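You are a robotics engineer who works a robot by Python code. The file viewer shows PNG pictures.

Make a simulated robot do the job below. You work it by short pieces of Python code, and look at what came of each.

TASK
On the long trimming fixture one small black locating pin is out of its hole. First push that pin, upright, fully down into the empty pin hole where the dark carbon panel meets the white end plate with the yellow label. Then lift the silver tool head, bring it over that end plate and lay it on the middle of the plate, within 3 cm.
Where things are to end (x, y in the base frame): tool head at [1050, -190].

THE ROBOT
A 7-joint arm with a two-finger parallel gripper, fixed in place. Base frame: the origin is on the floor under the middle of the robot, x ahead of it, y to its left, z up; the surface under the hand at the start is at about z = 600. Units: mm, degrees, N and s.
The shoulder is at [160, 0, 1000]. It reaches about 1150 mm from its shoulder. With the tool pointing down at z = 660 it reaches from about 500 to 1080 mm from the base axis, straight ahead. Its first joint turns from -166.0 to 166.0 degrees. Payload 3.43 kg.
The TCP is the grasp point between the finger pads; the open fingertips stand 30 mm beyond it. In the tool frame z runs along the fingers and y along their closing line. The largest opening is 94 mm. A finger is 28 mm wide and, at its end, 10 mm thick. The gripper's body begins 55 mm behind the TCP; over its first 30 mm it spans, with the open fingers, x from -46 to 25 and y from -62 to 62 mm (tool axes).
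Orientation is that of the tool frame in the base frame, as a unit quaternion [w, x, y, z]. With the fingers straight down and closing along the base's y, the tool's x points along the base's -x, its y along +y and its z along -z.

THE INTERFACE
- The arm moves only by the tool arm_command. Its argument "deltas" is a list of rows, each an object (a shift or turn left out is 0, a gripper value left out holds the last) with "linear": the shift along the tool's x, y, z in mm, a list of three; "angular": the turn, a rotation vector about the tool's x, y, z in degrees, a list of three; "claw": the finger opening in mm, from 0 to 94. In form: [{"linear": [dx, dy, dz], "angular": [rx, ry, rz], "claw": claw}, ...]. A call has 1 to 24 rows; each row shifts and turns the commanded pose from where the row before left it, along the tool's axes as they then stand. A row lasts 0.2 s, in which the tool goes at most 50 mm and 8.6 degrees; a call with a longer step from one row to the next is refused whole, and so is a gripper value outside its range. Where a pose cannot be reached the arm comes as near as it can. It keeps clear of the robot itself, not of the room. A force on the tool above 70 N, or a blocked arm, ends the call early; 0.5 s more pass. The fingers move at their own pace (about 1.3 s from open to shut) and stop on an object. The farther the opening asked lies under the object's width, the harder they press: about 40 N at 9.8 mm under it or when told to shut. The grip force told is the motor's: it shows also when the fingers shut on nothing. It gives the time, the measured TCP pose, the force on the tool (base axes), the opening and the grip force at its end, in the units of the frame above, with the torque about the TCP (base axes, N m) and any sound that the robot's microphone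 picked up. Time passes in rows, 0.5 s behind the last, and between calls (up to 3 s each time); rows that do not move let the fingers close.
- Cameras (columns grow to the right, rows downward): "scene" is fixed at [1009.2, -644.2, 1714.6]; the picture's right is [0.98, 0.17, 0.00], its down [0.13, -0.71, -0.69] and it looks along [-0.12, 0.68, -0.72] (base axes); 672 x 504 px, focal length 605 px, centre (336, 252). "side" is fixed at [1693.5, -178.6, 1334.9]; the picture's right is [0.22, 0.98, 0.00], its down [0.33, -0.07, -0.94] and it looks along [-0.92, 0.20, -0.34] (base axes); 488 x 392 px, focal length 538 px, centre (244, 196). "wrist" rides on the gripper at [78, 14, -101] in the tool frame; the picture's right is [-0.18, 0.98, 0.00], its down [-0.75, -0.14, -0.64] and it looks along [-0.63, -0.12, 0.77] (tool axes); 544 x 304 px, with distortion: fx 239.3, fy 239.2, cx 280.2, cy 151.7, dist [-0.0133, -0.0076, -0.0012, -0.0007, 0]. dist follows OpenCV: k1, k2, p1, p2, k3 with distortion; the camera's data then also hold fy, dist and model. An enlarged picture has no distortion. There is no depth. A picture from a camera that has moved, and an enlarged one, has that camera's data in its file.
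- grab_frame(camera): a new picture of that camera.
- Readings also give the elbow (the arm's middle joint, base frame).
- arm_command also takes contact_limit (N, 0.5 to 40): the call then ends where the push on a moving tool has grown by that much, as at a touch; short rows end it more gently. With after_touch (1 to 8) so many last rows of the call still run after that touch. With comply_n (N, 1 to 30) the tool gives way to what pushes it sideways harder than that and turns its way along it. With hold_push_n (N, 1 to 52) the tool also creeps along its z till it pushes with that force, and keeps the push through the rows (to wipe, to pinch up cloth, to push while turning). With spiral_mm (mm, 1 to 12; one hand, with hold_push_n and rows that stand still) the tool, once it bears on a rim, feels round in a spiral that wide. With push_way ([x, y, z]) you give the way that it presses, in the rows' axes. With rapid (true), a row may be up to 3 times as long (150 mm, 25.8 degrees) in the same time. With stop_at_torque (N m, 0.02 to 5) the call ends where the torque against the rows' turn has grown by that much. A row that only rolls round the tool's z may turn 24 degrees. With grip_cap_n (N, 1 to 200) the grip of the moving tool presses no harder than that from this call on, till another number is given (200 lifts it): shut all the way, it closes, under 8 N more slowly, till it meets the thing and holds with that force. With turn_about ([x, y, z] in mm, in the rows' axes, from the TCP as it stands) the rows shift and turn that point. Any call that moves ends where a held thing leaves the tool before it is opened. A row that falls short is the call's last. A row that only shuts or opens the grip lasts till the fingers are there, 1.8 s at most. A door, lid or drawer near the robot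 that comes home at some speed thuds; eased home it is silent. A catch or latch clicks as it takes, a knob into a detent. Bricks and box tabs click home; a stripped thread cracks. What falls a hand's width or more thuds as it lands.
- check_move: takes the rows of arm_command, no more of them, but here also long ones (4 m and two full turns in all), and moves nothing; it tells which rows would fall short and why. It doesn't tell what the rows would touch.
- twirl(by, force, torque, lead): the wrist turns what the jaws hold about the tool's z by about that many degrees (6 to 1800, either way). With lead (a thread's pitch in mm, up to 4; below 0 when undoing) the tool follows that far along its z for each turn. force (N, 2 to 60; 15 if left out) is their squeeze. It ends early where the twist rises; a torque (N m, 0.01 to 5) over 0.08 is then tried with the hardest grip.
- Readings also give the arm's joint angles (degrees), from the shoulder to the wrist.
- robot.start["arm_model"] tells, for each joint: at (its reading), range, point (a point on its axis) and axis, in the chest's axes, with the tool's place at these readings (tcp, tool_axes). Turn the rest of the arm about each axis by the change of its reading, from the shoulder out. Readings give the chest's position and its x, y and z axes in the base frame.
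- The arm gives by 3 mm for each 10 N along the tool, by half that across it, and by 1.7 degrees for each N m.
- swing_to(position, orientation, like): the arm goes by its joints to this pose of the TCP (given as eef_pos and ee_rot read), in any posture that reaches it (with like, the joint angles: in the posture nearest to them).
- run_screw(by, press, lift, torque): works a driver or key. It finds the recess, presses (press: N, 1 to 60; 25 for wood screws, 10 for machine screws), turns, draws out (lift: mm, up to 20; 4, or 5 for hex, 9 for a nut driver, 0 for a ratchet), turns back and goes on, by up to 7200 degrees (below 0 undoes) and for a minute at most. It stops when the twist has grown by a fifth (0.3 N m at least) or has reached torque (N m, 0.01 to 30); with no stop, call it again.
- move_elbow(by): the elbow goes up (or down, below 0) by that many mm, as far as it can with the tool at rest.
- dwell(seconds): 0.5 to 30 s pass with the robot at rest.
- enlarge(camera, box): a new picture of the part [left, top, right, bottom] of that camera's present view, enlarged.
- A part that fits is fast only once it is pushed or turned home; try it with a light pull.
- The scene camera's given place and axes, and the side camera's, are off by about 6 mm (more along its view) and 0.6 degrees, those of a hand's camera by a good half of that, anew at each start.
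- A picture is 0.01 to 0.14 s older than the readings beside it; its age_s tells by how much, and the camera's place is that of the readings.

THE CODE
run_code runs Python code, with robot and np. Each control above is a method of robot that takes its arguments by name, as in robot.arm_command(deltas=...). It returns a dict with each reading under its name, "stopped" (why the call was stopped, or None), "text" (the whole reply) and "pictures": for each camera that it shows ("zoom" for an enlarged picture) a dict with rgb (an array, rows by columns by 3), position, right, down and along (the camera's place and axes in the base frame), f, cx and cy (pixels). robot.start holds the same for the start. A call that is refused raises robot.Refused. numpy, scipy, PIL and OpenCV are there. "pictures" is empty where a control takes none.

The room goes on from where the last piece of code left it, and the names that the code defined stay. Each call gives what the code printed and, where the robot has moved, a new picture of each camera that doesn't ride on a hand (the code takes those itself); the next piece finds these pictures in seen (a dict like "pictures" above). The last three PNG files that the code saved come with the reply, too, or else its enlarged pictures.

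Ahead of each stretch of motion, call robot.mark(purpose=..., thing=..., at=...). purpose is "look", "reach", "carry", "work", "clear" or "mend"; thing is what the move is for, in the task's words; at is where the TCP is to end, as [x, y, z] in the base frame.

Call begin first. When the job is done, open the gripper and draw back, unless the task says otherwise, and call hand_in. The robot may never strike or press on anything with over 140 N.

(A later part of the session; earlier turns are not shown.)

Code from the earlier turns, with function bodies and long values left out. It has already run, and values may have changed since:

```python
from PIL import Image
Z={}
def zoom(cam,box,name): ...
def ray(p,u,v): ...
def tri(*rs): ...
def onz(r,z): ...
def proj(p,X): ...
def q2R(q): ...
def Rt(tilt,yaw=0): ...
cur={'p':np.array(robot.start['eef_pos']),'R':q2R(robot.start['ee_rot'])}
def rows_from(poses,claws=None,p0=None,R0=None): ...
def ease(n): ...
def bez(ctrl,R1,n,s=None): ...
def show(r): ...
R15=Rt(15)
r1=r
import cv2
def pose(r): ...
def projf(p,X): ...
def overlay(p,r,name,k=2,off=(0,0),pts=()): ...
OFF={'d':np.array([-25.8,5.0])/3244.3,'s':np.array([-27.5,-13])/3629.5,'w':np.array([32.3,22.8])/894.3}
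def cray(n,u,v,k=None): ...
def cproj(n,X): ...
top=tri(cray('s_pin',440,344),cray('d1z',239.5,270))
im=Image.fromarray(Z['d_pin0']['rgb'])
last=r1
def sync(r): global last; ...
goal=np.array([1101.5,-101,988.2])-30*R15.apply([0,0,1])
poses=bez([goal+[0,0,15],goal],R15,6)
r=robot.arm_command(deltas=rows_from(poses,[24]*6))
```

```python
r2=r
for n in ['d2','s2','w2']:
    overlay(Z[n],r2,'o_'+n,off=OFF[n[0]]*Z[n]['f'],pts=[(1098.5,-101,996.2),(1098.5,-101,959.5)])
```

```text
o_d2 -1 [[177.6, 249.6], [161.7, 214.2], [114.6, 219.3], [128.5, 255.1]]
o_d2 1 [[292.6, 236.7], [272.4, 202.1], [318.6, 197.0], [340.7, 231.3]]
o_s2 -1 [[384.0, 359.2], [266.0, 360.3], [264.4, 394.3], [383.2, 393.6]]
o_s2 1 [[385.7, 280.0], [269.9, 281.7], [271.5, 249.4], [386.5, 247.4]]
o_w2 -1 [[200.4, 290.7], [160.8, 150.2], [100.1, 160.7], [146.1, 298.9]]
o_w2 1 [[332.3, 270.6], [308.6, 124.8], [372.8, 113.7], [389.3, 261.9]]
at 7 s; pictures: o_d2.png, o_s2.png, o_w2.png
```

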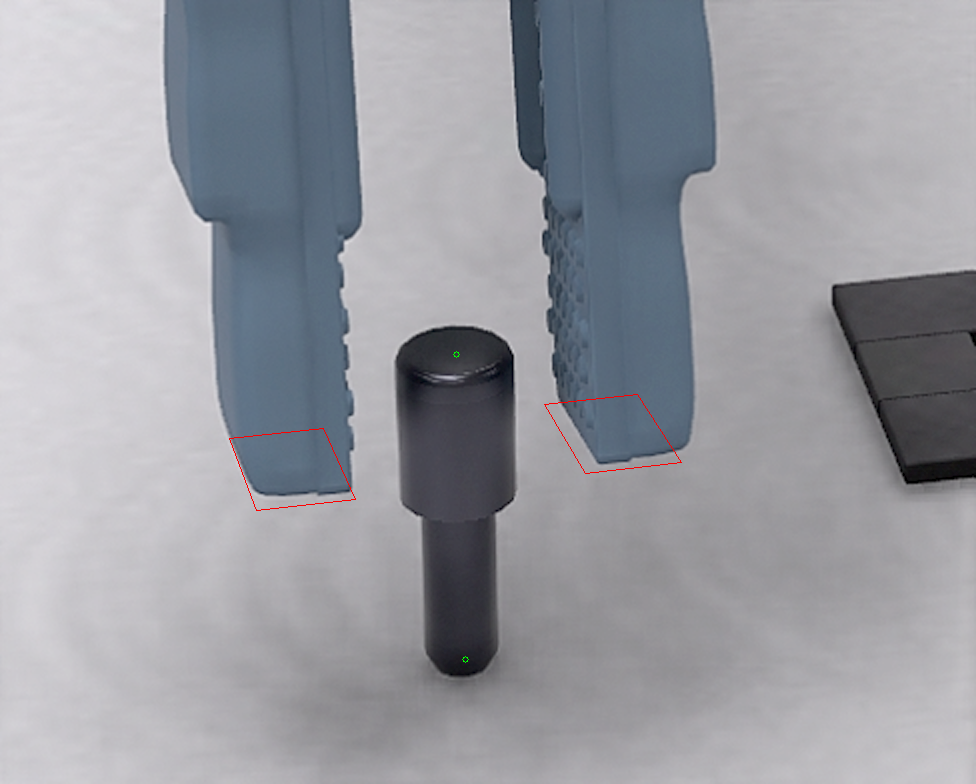

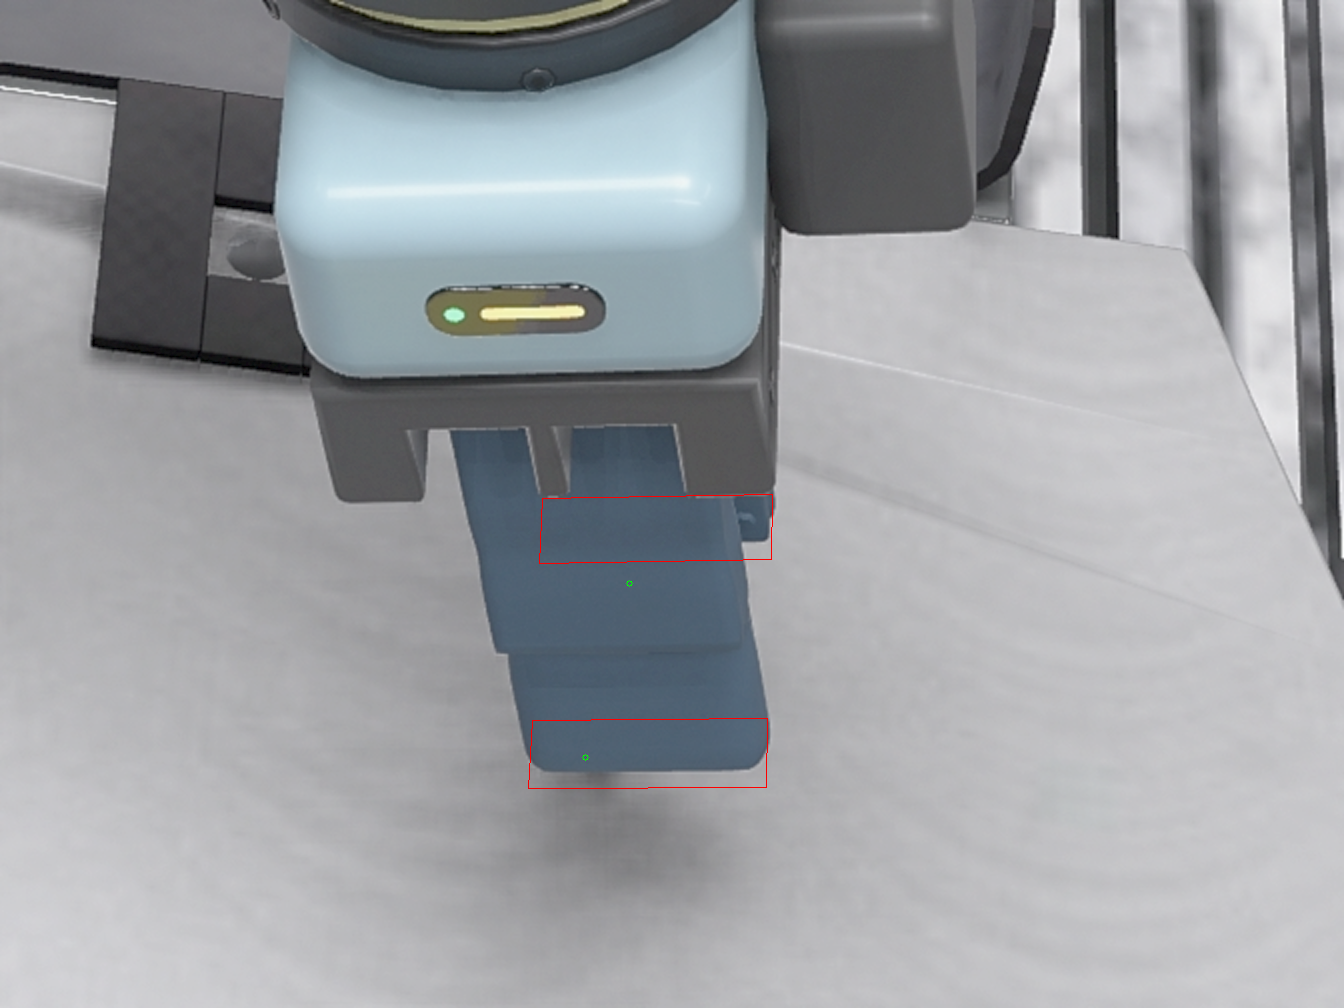

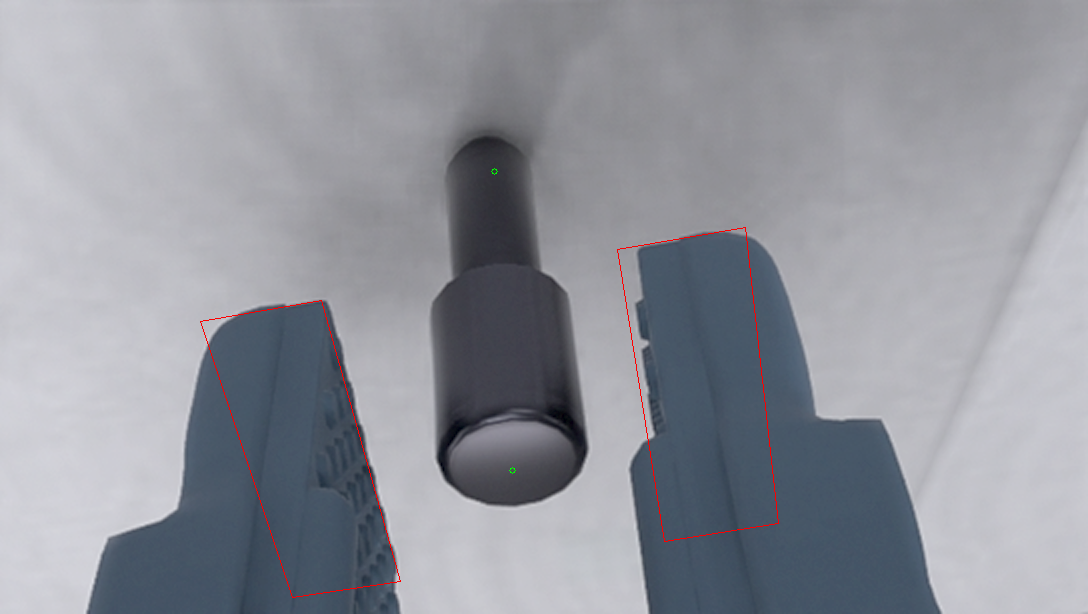

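```python
cur['p']=np.array([1095.37,-101.4,1016.06])
def hold(r):
    global last; last=r
robot.mark(purpose='reach',thing='black locating pin',at=[float(x) for x in cur['p']])
r=robot.arm_command(deltas=[{'claw':0}]);show(r);r3=r
zoom('side',[160,260,241,325],'d3')
zoom('wrist',[220,65,365,146],'w3')
```

```text
{'time_s': 8.1, 'eef_pos': [1095.1, -101.4, 1017.3], 'ee_rot': [0.129, -0.001, 0.992, -0.001], 'force': [-0.4, 0.2, 1.3], 'ft_torque': [-0.01, 0.01, 0.06], 'finger_gap': 11.0, 'finger_force': 39.8, 'joint angles': [3.8, 57.8, -8.5, 39.5, 9.7, 68.4, -10.0], 'stopped': None}
d3 (392, 488, 3) {'position': array([1693.5, -178.6, 1334.9]), 'right': array([0.2158, 0.9764, 0.    ]), 'down': array([ 0.3305, -0.073 , -0.941 ]), 'along': array([-0.9188,  0.203 , -0.3385]), 'f': 3244.3, 'cx': 506.1, 'cy': -385.4, 'age_s': 0.077}
w3 (307, 544, 3) {'position': array([ 995.5,  -87.7, 1094.3]), 'right': array([0.1739, 0.9837, 0.0462]), 'down': array([ 0.565 , -0.1381,  0.8135]), 'along': array([ 0.8066, -0.1154, -0.5798]), 'f': 894.9, 'cx': 225.3, 'cy': 326.9, 'age_s': 0.101}
at 8 s; pictures: scene, side, d3.png, w3.png
```

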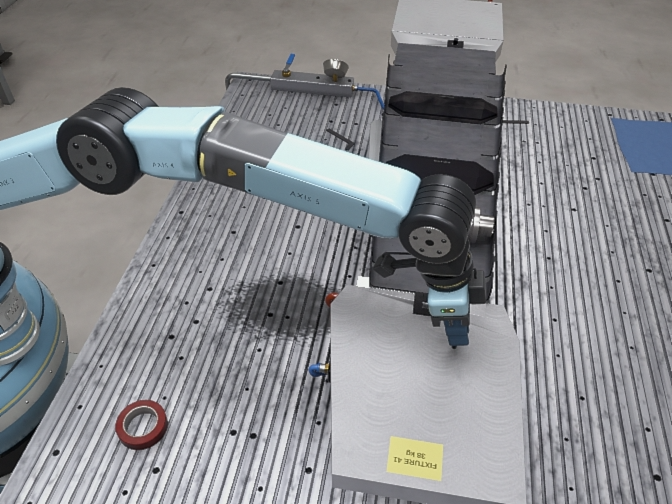

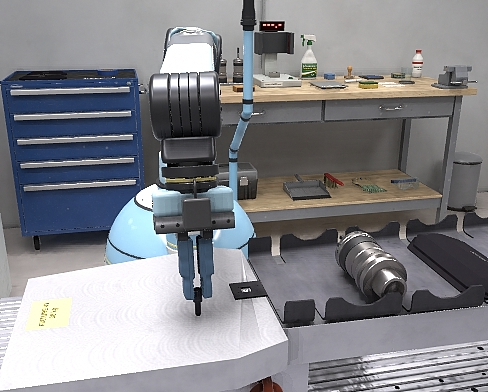

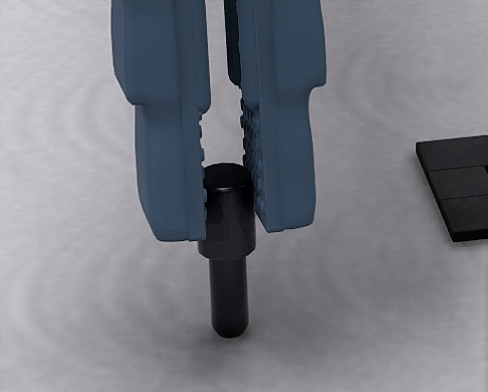

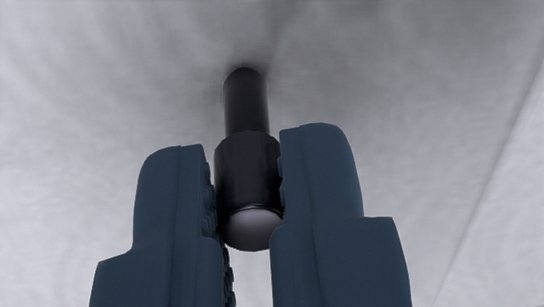

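```python
hole=tri(cray('s_pin',256.6,184.7),cray('d_pin',323,163.5));print(hole)
Pg=cur['p'].copy()
goal=Pg+[-45.8,72.6,6]
poses=bez([Pg+[0,0,30],goal+[0,0,26],goal],R15,10)
robot.mark(purpose='carry',thing='black locating pin',at=[float(x) for x in goal])
r=robot.arm_command(deltas=rows_from(poses));show(r);r4=r;cur['p']=goal;print(goal)
zoom('side',[205,252,286,317],'d4')
zoom('scene',[372,255,484,339],'s4')
zoom('wrist',[220,55,365,136],'w4')
```

```text
(array([1053. ,  -28. ,  959.7]), [0.2, 0.2])
{'time_s': 10.4, 'eef_pos': [1047.5, -28.5, 1024.2], 'ee_rot': [0.129, 0.0, 0.992, -0.001], 'force': [-0.3, 0.6, -0.4], 'ft_torque': [0.0, -0.01, 0.0], 'finger_gap': 11.0, 'finger_force': 39.9, 'joint angles': [-3.0, 48.2, -10.5, 57.9, 9.9, 59.8, -7.1], 'stopped': None}
[1049.57  -28.8  1022.06]
d4 (392, 488, 3) {'position': array([1693.5, -178.6, 1334.9]), 'right': array([0.2158, 0.9764, 0.    ]), 'down': array([ 0.3305, -0.073 , -0.941 ]), 'along': array([-0.9188,  0.203 , -0.3385]), 'f': 3244.3, 'cx': 235.0, 'cy': -337.2, 'age_s': 0.083}
s4 (504, 672, 3) {'position': array([1009.2, -644.2, 1714.6]), 'right': array([0.9846, 0.175 , 0.    ]), 'down': array([ 0.1265, -0.7113, -0.6914]), 'along': array([-0.121 ,  0.6807, -0.7225]), 'f': 3629.5, 'cx': -216.0, 'cy': -18.0, 'age_s': 0.09}
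w4 (307, 544, 3) {'position': array([ 948.9,  -14.3, 1100.8]), 'right': array([0.1753, 0.9835, 0.0451]), 'down': array([ 0.5649, -0.138 ,  0.8135]), 'along': array([ 0.8063, -0.1171, -0.5798]), 'f': 894.9, 'cx': 225.3, 'cy': 364.4, 'age_s': 0.107}
at 10 s; pictures: scene, side, d4.png, s4.png, w4.png
```

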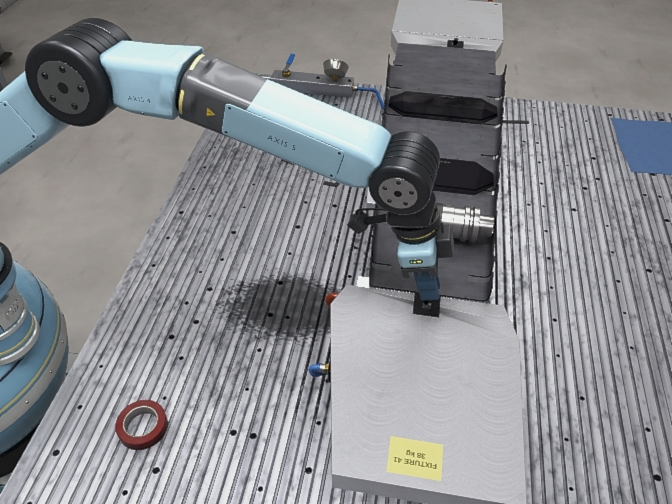

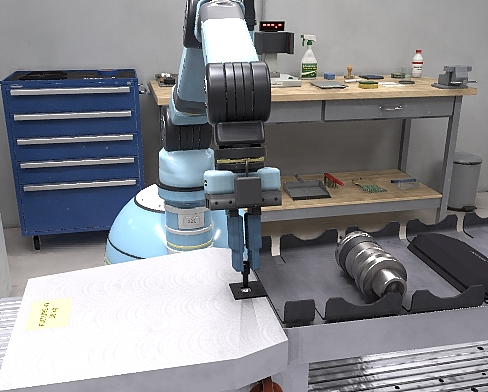

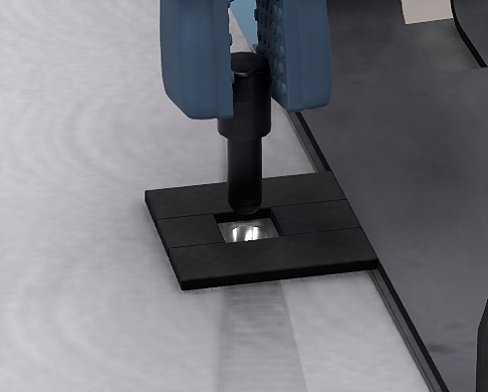

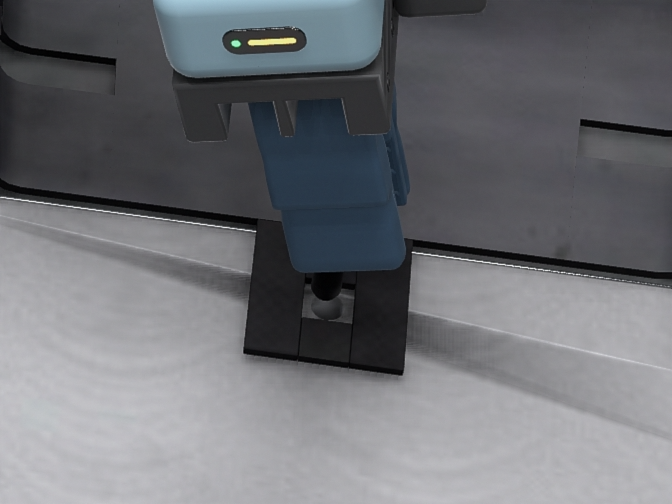

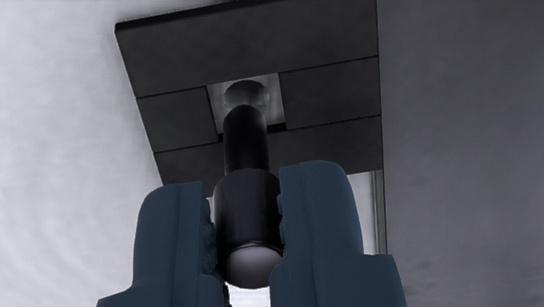

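```python
Hc=np.array([1053.0,-28.0,959.7])
def circ(n,C,rad): 
    a=np.linspace(0,2*np.pi,48)
    return np.array([projf(Z[n],C+rad*np.array([np.cos(t),np.sin(t),0]))+OFF[n[0]]*Z[n]['f'] for t in a])
def crop(n,box,k,curves=(),g=0.5,name=None):
    im=Image.fromarray(Z[n]['rgb']).crop(box);im=im.resize((im.width*k,im.height*k),Image.BICUBIC)
    im=(255*(np.array(im)/255.)**g).astype('uint8')
    for c,col in curves:
        cv2.polylines(im,[np.round((c-np.array(box[:2])+0.0)*k).astype('int32')],False,col,1)
    Image.fromarray(im).save((name or 'c_'+n)+'.png')
for n,box,k in [('d4',(195,100,305,260),6),('s4',(285,255,370,335),10),('w4',(190,60,300,200),7)]:
    crop(n,box,k,[(circ(n,Hc,4.3),(255,0,0)),(circ(n,Hc+[0,0,8],4),(0,255,0)),(circ(n,Hc+[0,0,26.5],4),(0,255,0))])
```

```text
at 10 s; pictures: c_d4.png, c_s4.png, c_w4.png
```

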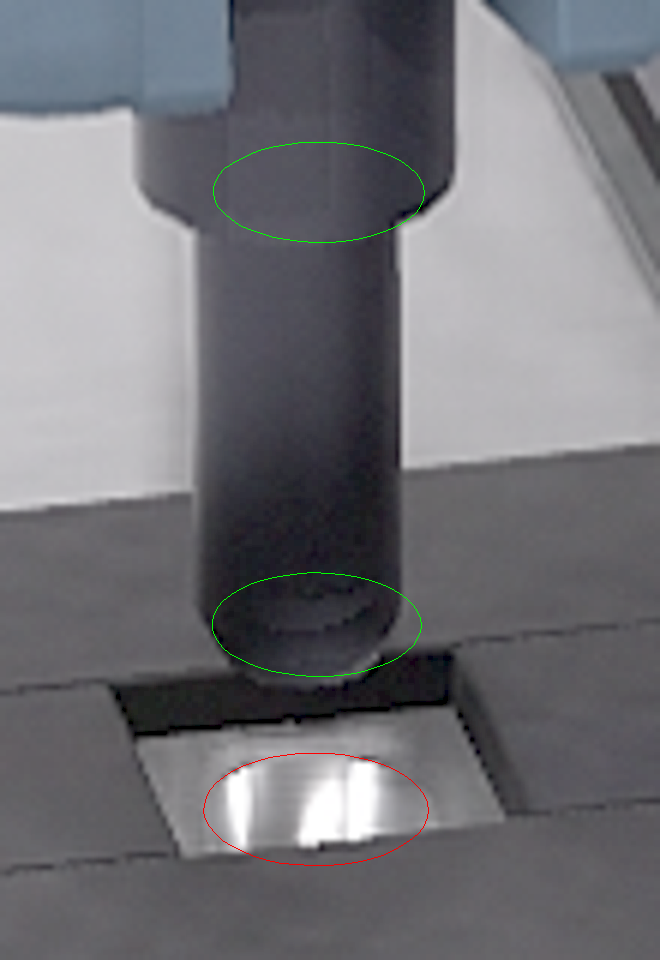

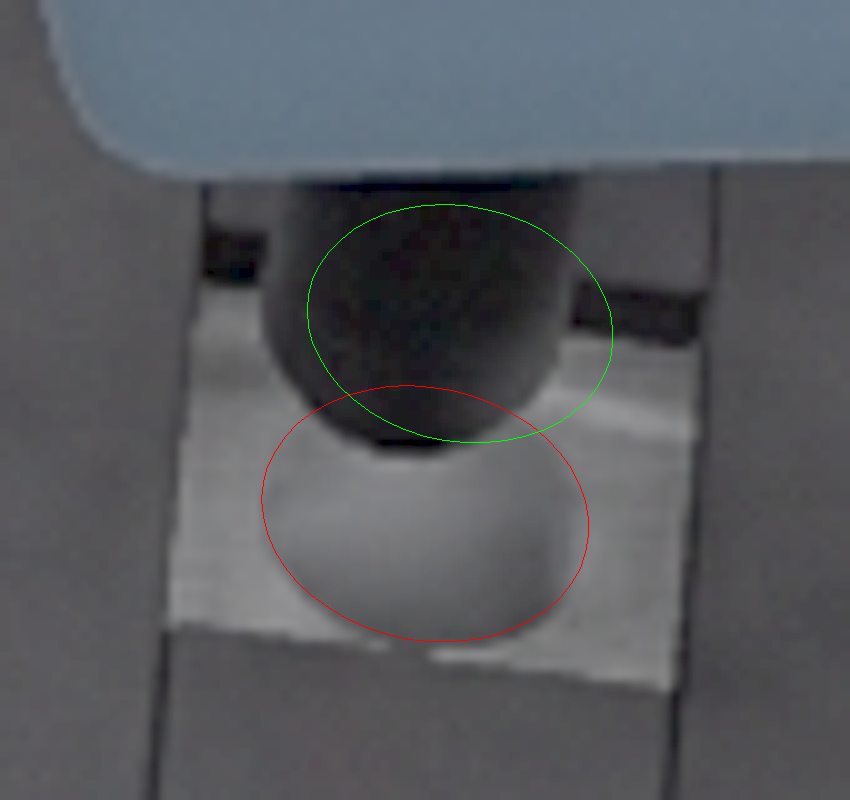

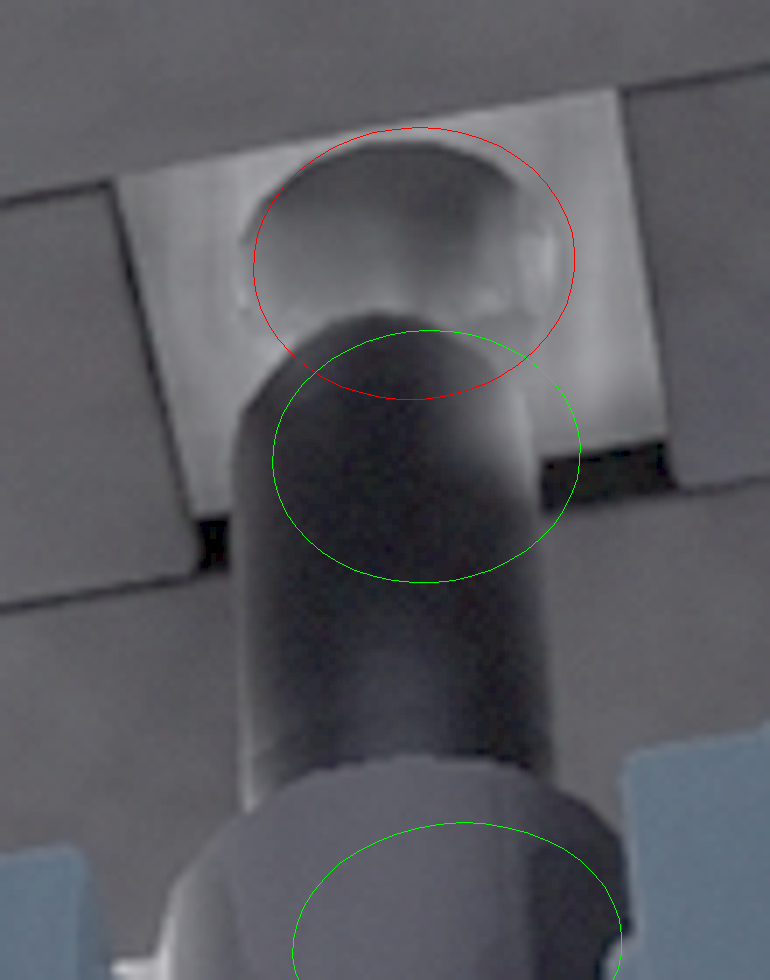

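```python
p0=cur['p'].copy()
c=np.array([1.15,0.45,0])
poses=[(p0+c+[0,0,-1.5],R15)]+[(p0+c+[0,0,-z],R15) for z in (4,6.5,9,12,15,18,21,23.5,25.5,27,28.5,30)]
robot.mark(purpose='work',thing='black locating pin',at=[float(x) for x in p0+c+[0,0,-27]])
r=robot.arm_command(deltas=rows_from(poses),contact_limit=10);print(r['text']);r5=r
zoom('side',[205,252,286,317],'d5')
zoom('scene',[372,255,484,339],'s5')
zoom('wrist',[220,55,365,136],'w5')
```

```text
time_s: 13.3
eef_pos: [1048.6, -29.2, 997.0]
ee_rot: [0.131, -0.001, 0.991, -0.001]
force: [-1.3, -0.4, 7.0]
ft_torque: [0.0, 0.02, 0.02]
finger_gap: 11.0
finger_force: 39.1
joint angles: [-2.9, 49.2, -10.2, 59.4, 10.0, 57.0, -7.3]
elbow: [562.8, 12.6, 1293.7]
joints allow a turn about the tool's z of: [200.0, -190.0]
chest position: [161.8, -1.8, 999.2]
chest axes: [[1.0, 0.0, -0.0004], [0.0, 1.0, 0.0], [0.0004, 0.0, 1.0]]
d5 (392, 488, 3) {'position': array([1693.5, -178.6, 1334.9]), 'right': array([0.2158, 0.9764, 0.    ]), 'down': array([ 0.3305, -0.073 , -0.941 ]), 'along': array([-0.9188,  0.203 , -0.3385]), 'f': 3244.3, 'cx': 235.0, 'cy': -337.2, 'age_s': 0.091}
s5 (504, 672, 3) {'position': array([1009.2, -644.2, 1714.6]), 'right': array([0.9846, 0.175 , 0.    ]), 'down': array([ 0.1265, -0.7113, -0.6914]), 'along': array([-0.121 ,  0.6807, -0.7225]), 'f': 3629.5, 'cx': -216.0, 'cy': -18.0, 'age_s': 0.098}
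w5 (307, 544, 3) {'position': array([ 948.5,  -14.3, 1073.3]), 'right': array([0.175 , 0.9835, 0.0466]), 'down': array([ 0.5613, -0.1385,  0.816 ]), 'along': array([ 0.8089, -0.1167, -0.5762]), 'f': 894.9, 'cx': 225.3, 'cy': 364.4, 'age_s': 0.082}
at 13 s; pictures: scene, side, d5.png, s5.png, w5.png
```

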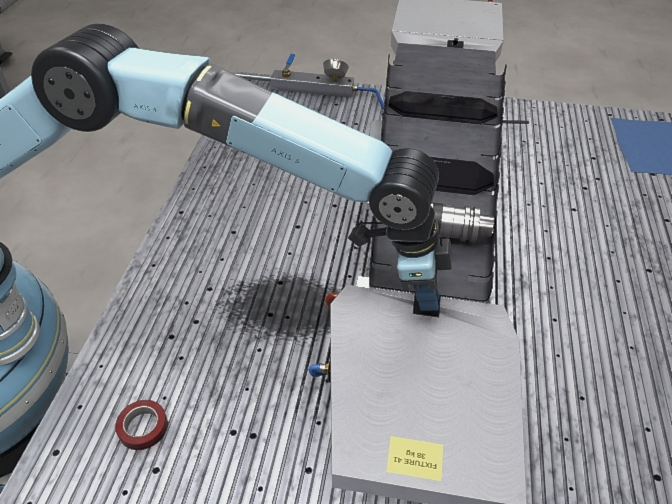

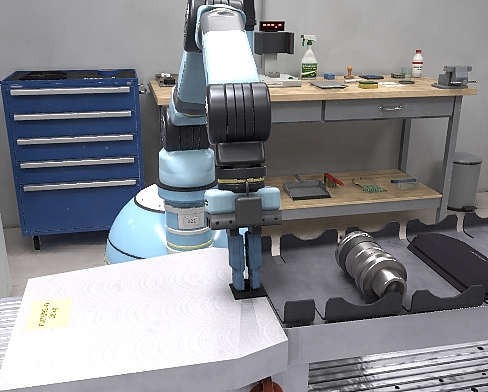

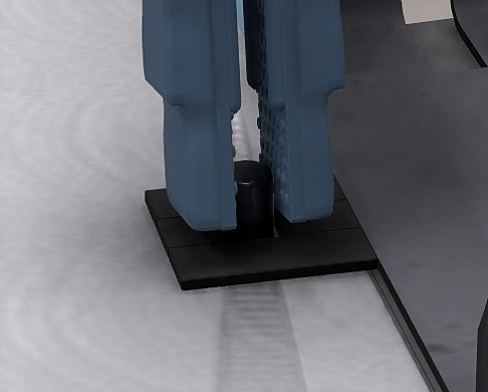

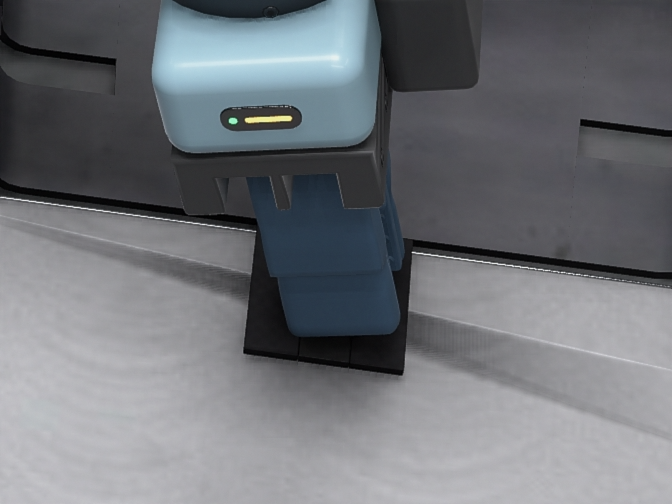

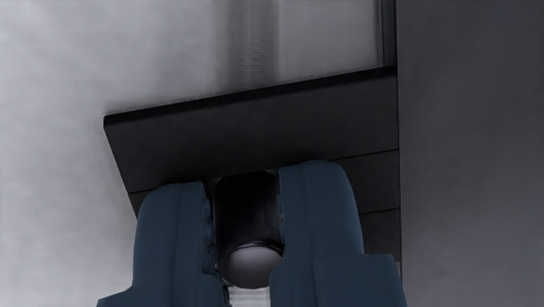

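```python
P0=np.array([1098.7,-100.8,959.7])
crop('d_pin0',(20,100,130,300),5,[(circ('d_pin0',P0+[0,0,36.3],5.5),(0,255,0)),(circ('d_pin0',P0+[0,0,20.2],6),(0,255,0)),(circ('d_pin0',P0,2.7),(255,0,0))])
crop('d5',(200,140,310,260),8,[(circ('d5',Hc+[0,0,16.1],5.5),(0,255,0)),(circ('d5',Hc,6),(255,0,0))])
crop('w5',(180,140,320,300),6)
```

```text
at 13 s; pictures: c_d_pin0.png, c_d5.png, c_w5.png
```

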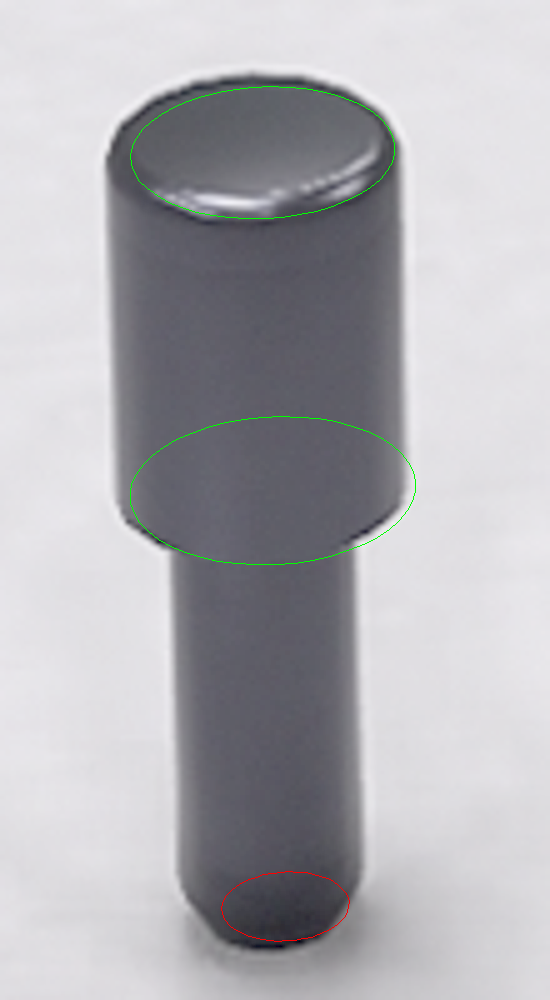

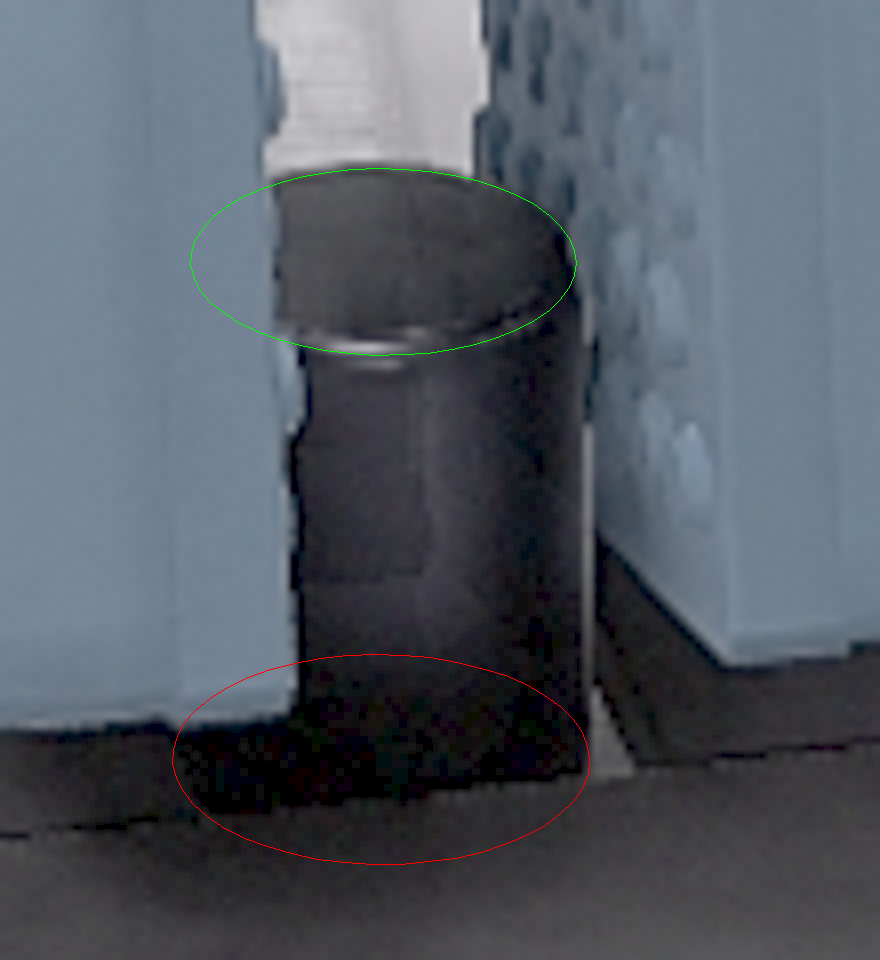

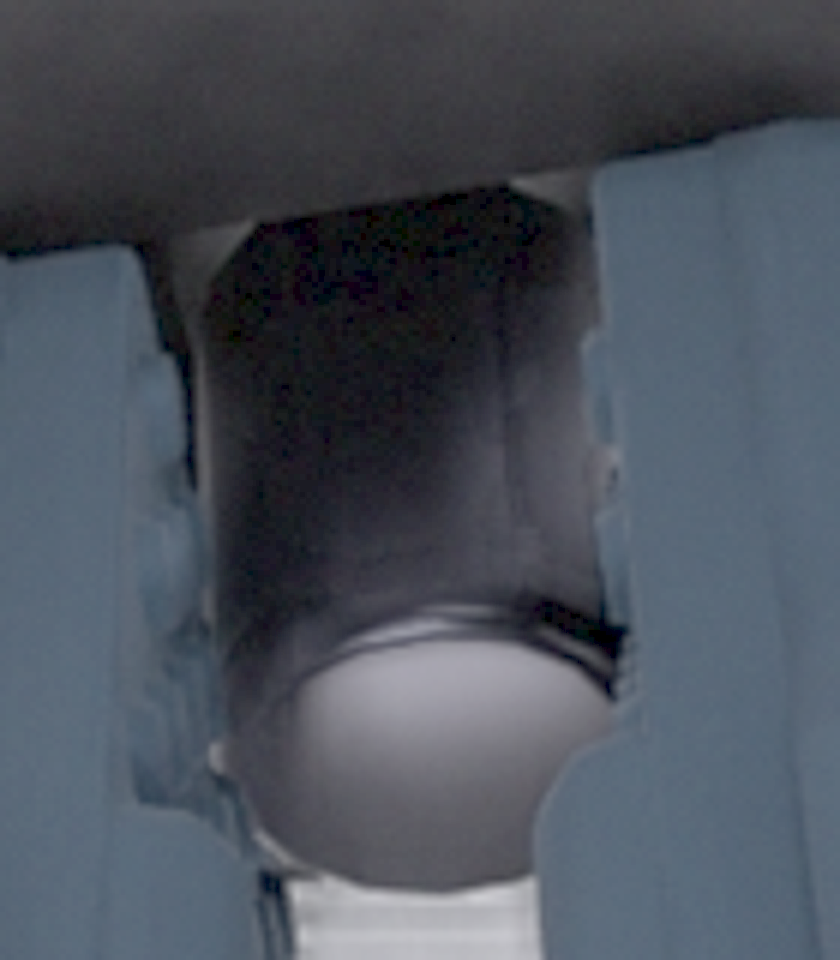

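```python
print('bit tip',tri(cray('s_head',71,208),cray('d_head',111,86)))
print('shank end',tri(cray('s_head',583,268),cray('d_head',320,295)))
def circx(n,x,y,z,rad):
    a=np.linspace(0,2*np.pi,60)
    return np.array([projf(Z[n],np.array([x,y+rad*np.cos(t),z+rad*np.sin(t)]))+OFF[n[0]]*Z[n]['f'] for t in a])
yc,zc=141.5,991.5
prof=[(979,3.5),(1022,11),(1034,31.5),(1047,31.5),(1047,30),(1065,30),(1085,29),(1103,28),(1105,31.5),(1125,31.5),(1150,18)]
for n,k in [('s_head',2),('d_head',2)]:
    h,w=Z[n]['rgb'].shape[:2]
    crop(n,(0,0,w,h),k,[(circx(n,x,yc,zc,rad),(0,255,0)) for x,rad in prof],g=0.8)
zoom('scene',[280,264,600,504],'s_plate')
```

```text
bit tip (array([980.7, 139.2, 992.9]), [1.0, 1.0])
shank end (array([1151.1,  139.9,  993.4]), [1.4, 1.4])
s_plate (504, 672, 3) {'position': array([1009.2, -644.2, 1714.6]), 'right': array([0.9846, 0.175 , 0.    ]), 'down': array([ 0.1265, -0.7113, -0.6914]), 'along': array([-0.121 ,  0.6807, -0.7225]), 'f': 1270.3, 'cx': 117.6, 'cy': -25.2, 'age_s': 0.098}
at 13 s; pictures: c_s_head.png, c_d_head.png, s_plate.png
```

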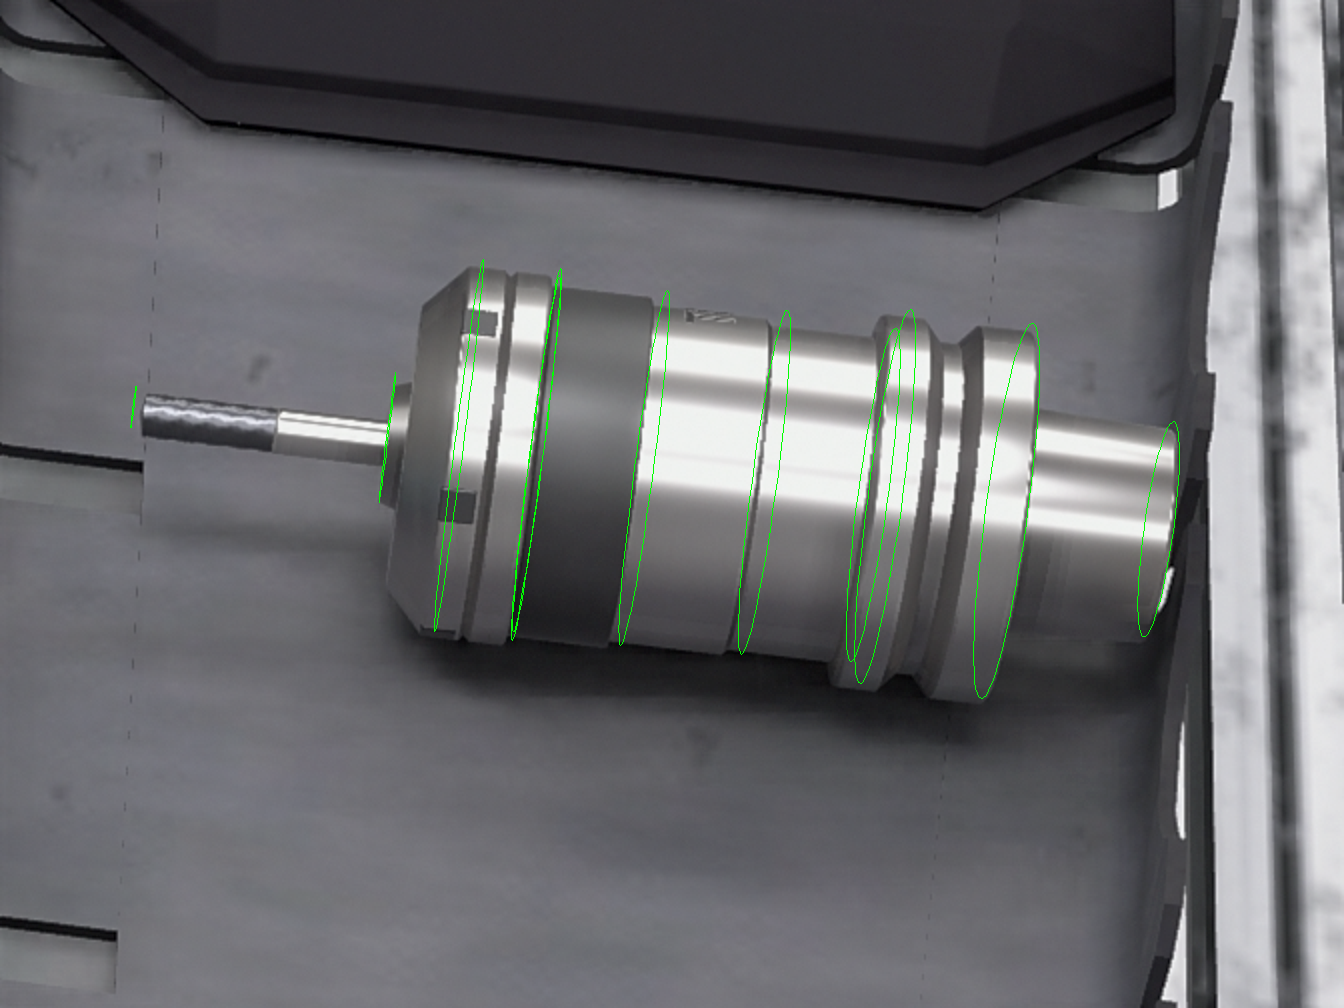

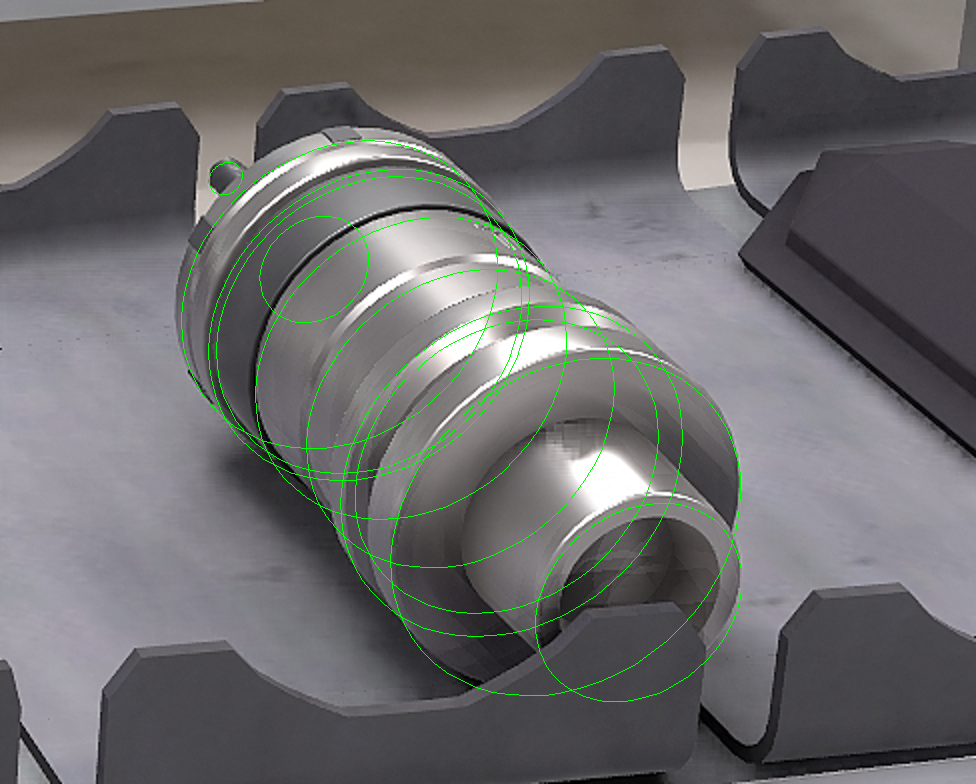

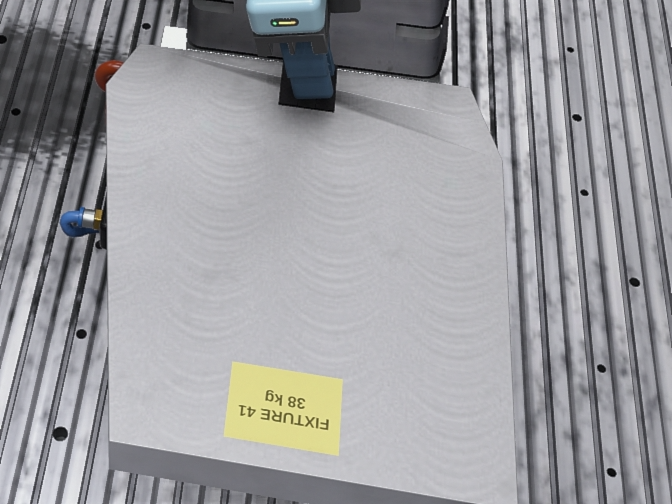

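```python
pl=np.array([onz(cray('s_plate',*uv),959.7)[:2] for uv in [(108,441),(516,502),(502,156),(470,87),(138,43),(105,92)]]);print(pl)
M=cv2.moments(pl.astype('float32'));print('centroid',M['m10']/M['m00'],M['m01']/M['m00'])
print('label',[onz(cray('s_plate',*uv),959.7)[:2] for uv in [(232,362),(343,379)]])
print('cover corner',tri(cray('s_head',103,61),cray('d_head',370,127)))
cur['p']=p0+c+[0,0,-30]
Gh=np.array([1080,139.7,993.])
pre=Gh+[0,0,0]-0*R15.apply([0,0,1])+[0,0,78]
start=cur['p'].copy()
poses=bez([start+[0,0,80],[1062,40,1105],pre+[0,0,28],pre],R15,13)
print(np.round([p for p,_ in poses]))
print(robot.check_move(deltas=rows_from(poses))['text'])
```

```text
[[ 952.  -322.5]
 [1194.4 -316.6]
 [1195.2  -65.9]
 [1173.6   -5.4]
 [ 919.6   -6.2]
 [ 902.8  -58.4]]
centroid 1058.0146546808735 -159.10891772669152
label [array([1020.6, -258.2]), array([1090.6, -257.4])]
cover corner (array([982.9, 253. , 964. ]), [1.7, 1.7])
[[1051.  -28.  996.]
 [1051.  -28. 1006.]
 [1051.  -24. 1022.]
 [1053.  -16. 1041.]
 [1055.   -0. 1060.]
 [1059.   22. 1075.]
 [1064.   47. 1085.]
 [1068.   73. 1090.]
 [1072.   97. 1091.]
 [1076.  117. 1088.]
 [1079.  132. 1082.]
 [1080.  139. 1075.]
 [1080.  140. 1071.]]
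every row is in reach
at 13 s; pictures: scene, side
```

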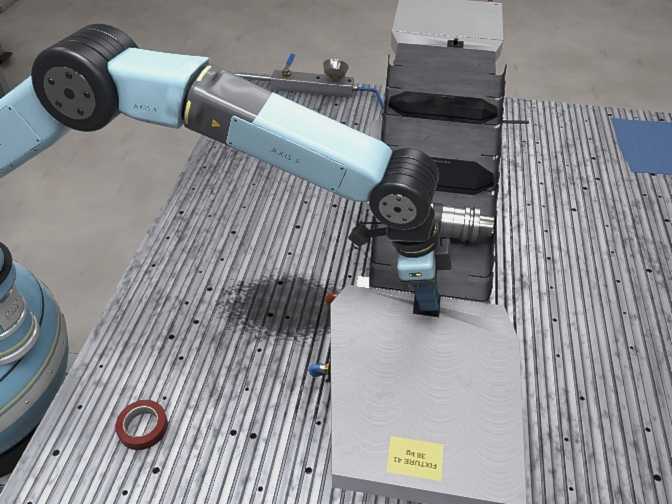

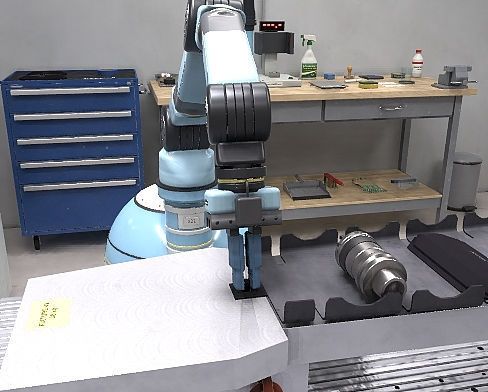

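```python
start=cur['p'].copy()
up=start+[0,0,24]
robot.mark(purpose='clear',thing='black locating pin',at=[float(x) for x in up])
poses=[(start+[0,0,z],R15) for z in (5,13,24)]
r=robot.arm_command(deltas=[{'claw':28}]+rows_from(poses));show(r);print(up)
cur['p']=up
zoom('side',[205,252,286,317],'d6')
if abs(r['eef_pos'][2]-up[2])>2.5: cur['p'][2]=r['eef_pos'][2]-1
Gh=np.array([1078,139.7,1003.])
poses=bez([up+[0,0,70],[1060,20,1120],[1078,140,1150],Gh+[0,0,85],Gh],R15,18)
print(np.round([p for p,_ in poses]))
print(robot.check_move(deltas=rows_from(poses))['text'])
```

```text
{'time_s': 15.7, 'eef_pos': [1051.4, -29.0, 1017.0], 'ee_rot': [0.13, -0.001, 0.992, -0.001], 'force': [0.4, -0.5, 0.5], 'ft_torque': [0.0, -0.03, 0.0], 'finger_gap': 28.2, 'finger_force': 0.1, 'joint angles': [-2.8, 48.7, -10.3, 57.7, 9.8, 59.3, -7.1], 'stopped': None}
[1050.72  -28.35 1016.06]
d6 (392, 488, 3) {'position': array([1693.5, -178.6, 1334.9]), 'right': array([0.2158, 0.9764, 0.    ]), 'down': array([ 0.3305, -0.073 , -0.941 ]), 'along': array([-0.9188,  0.203 , -0.3385]), 'f': 3244.3, 'cx': 235.0, 'cy': -337.2, 'age_s': 0.088}
[[1051.  -28. 1019.]
 [1051.  -28. 1026.]
 [1051.  -26. 1037.]
 [1052.  -22. 1052.]
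 [1054.  -12. 1069.]
 [1056.    2. 1084.]
 [1059.   22. 1098.]
 [1063.   45. 1107.]
 [1067.   70. 1112.]
 [1071.   95. 1110.]
 [1074.  117. 1099.]
 [1077.  130. 1080.]
 [1078.  137. 1059.]
 [1078.  139. 1040.]
 [1078.  140. 1025.]
 [1078.  140. 1013.]
 [1078.  140. 1006.]
 [1078.  140. 1003.]]
every row is in reach
at 16 s; pictures: scene, side, d6.png
```

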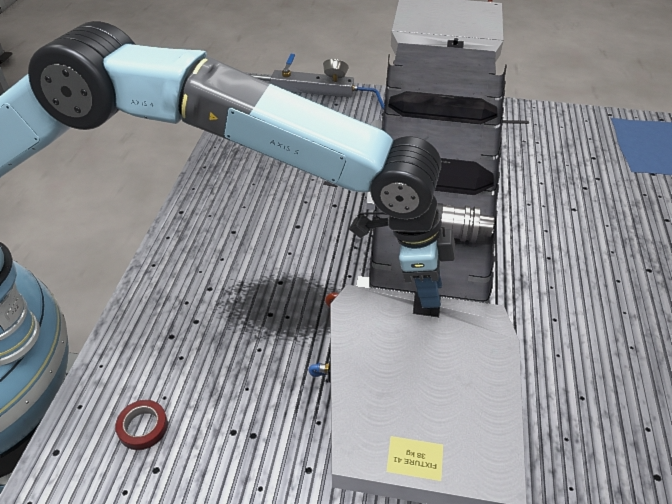

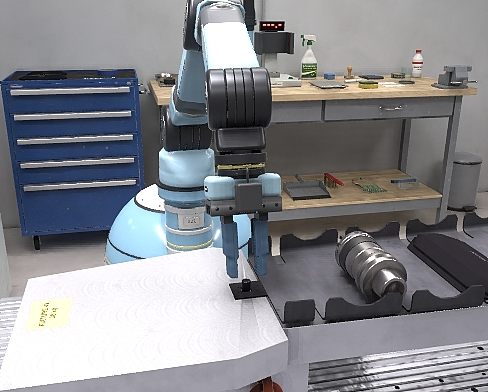

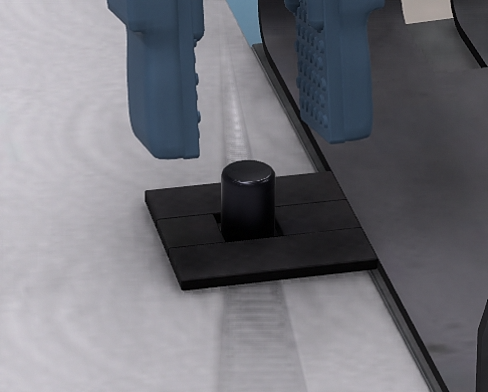

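```python
robot.mark(purpose='reach',thing='silver tool head',at=[float(x) for x in Gh])
r=robot.arm_command(deltas=rows_from(poses,[88]*len(poses)));show(r);r7=r;cur['p']=Gh.copy()
zoom('side',[315,200,435,310],'d7')
zoom('scene',[380,165,510,262],'s7')
w=robot.grab_frame(camera='wrist')['pictures']['wrist'];Z['w7']=w
Image.fromarray(w['rgb']).resize((1088,608),Image.LANCZOS).save('w7.png')
```

```text
{'time_s': 19.9, 'eef_pos': [1078.0, 140.1, 1003.2], 'ee_rot': [0.129, -0.001, 0.992, -0.001], 'force': [0.7, -0.5, -0.5], 'ft_torque': [0.04, -0.01, -0.02], 'finger_gap': 88.2, 'finger_force': 0.1, 'joint angles': [-13.1, 55.6, -10.5, 45.8, 7.2, 64.3, 5.8], 'stopped': None}
d7 (392, 488, 3) {'position': array([1693.5, -178.6, 1334.9]), 'right': array([0.2158, 0.9764, 0.    ]), 'down': array([ 0.3305, -0.073 , -0.941 ]), 'along': array([-0.9188,  0.203 , -0.3385]), 'f': 1919.0, 'cx': -222.8, 'cy': -14.3, 'age_s': 0.082}
s7 (504, 672, 3) {'position': array([1009.2, -644.2, 1714.6]), 'right': array([0.9846, 0.175 , 0.    ]), 'down': array([ 0.1265, -0.7113, -0.6914]), 'along': array([-0.121 ,  0.6807, -0.7225]), 'f': 3127.0, 'cx': -227.4, 'cy': 451.0, 'age_s': 0.089}
at 20 s; pictures: scene, side, d7.png, s7.png, w7.png
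```

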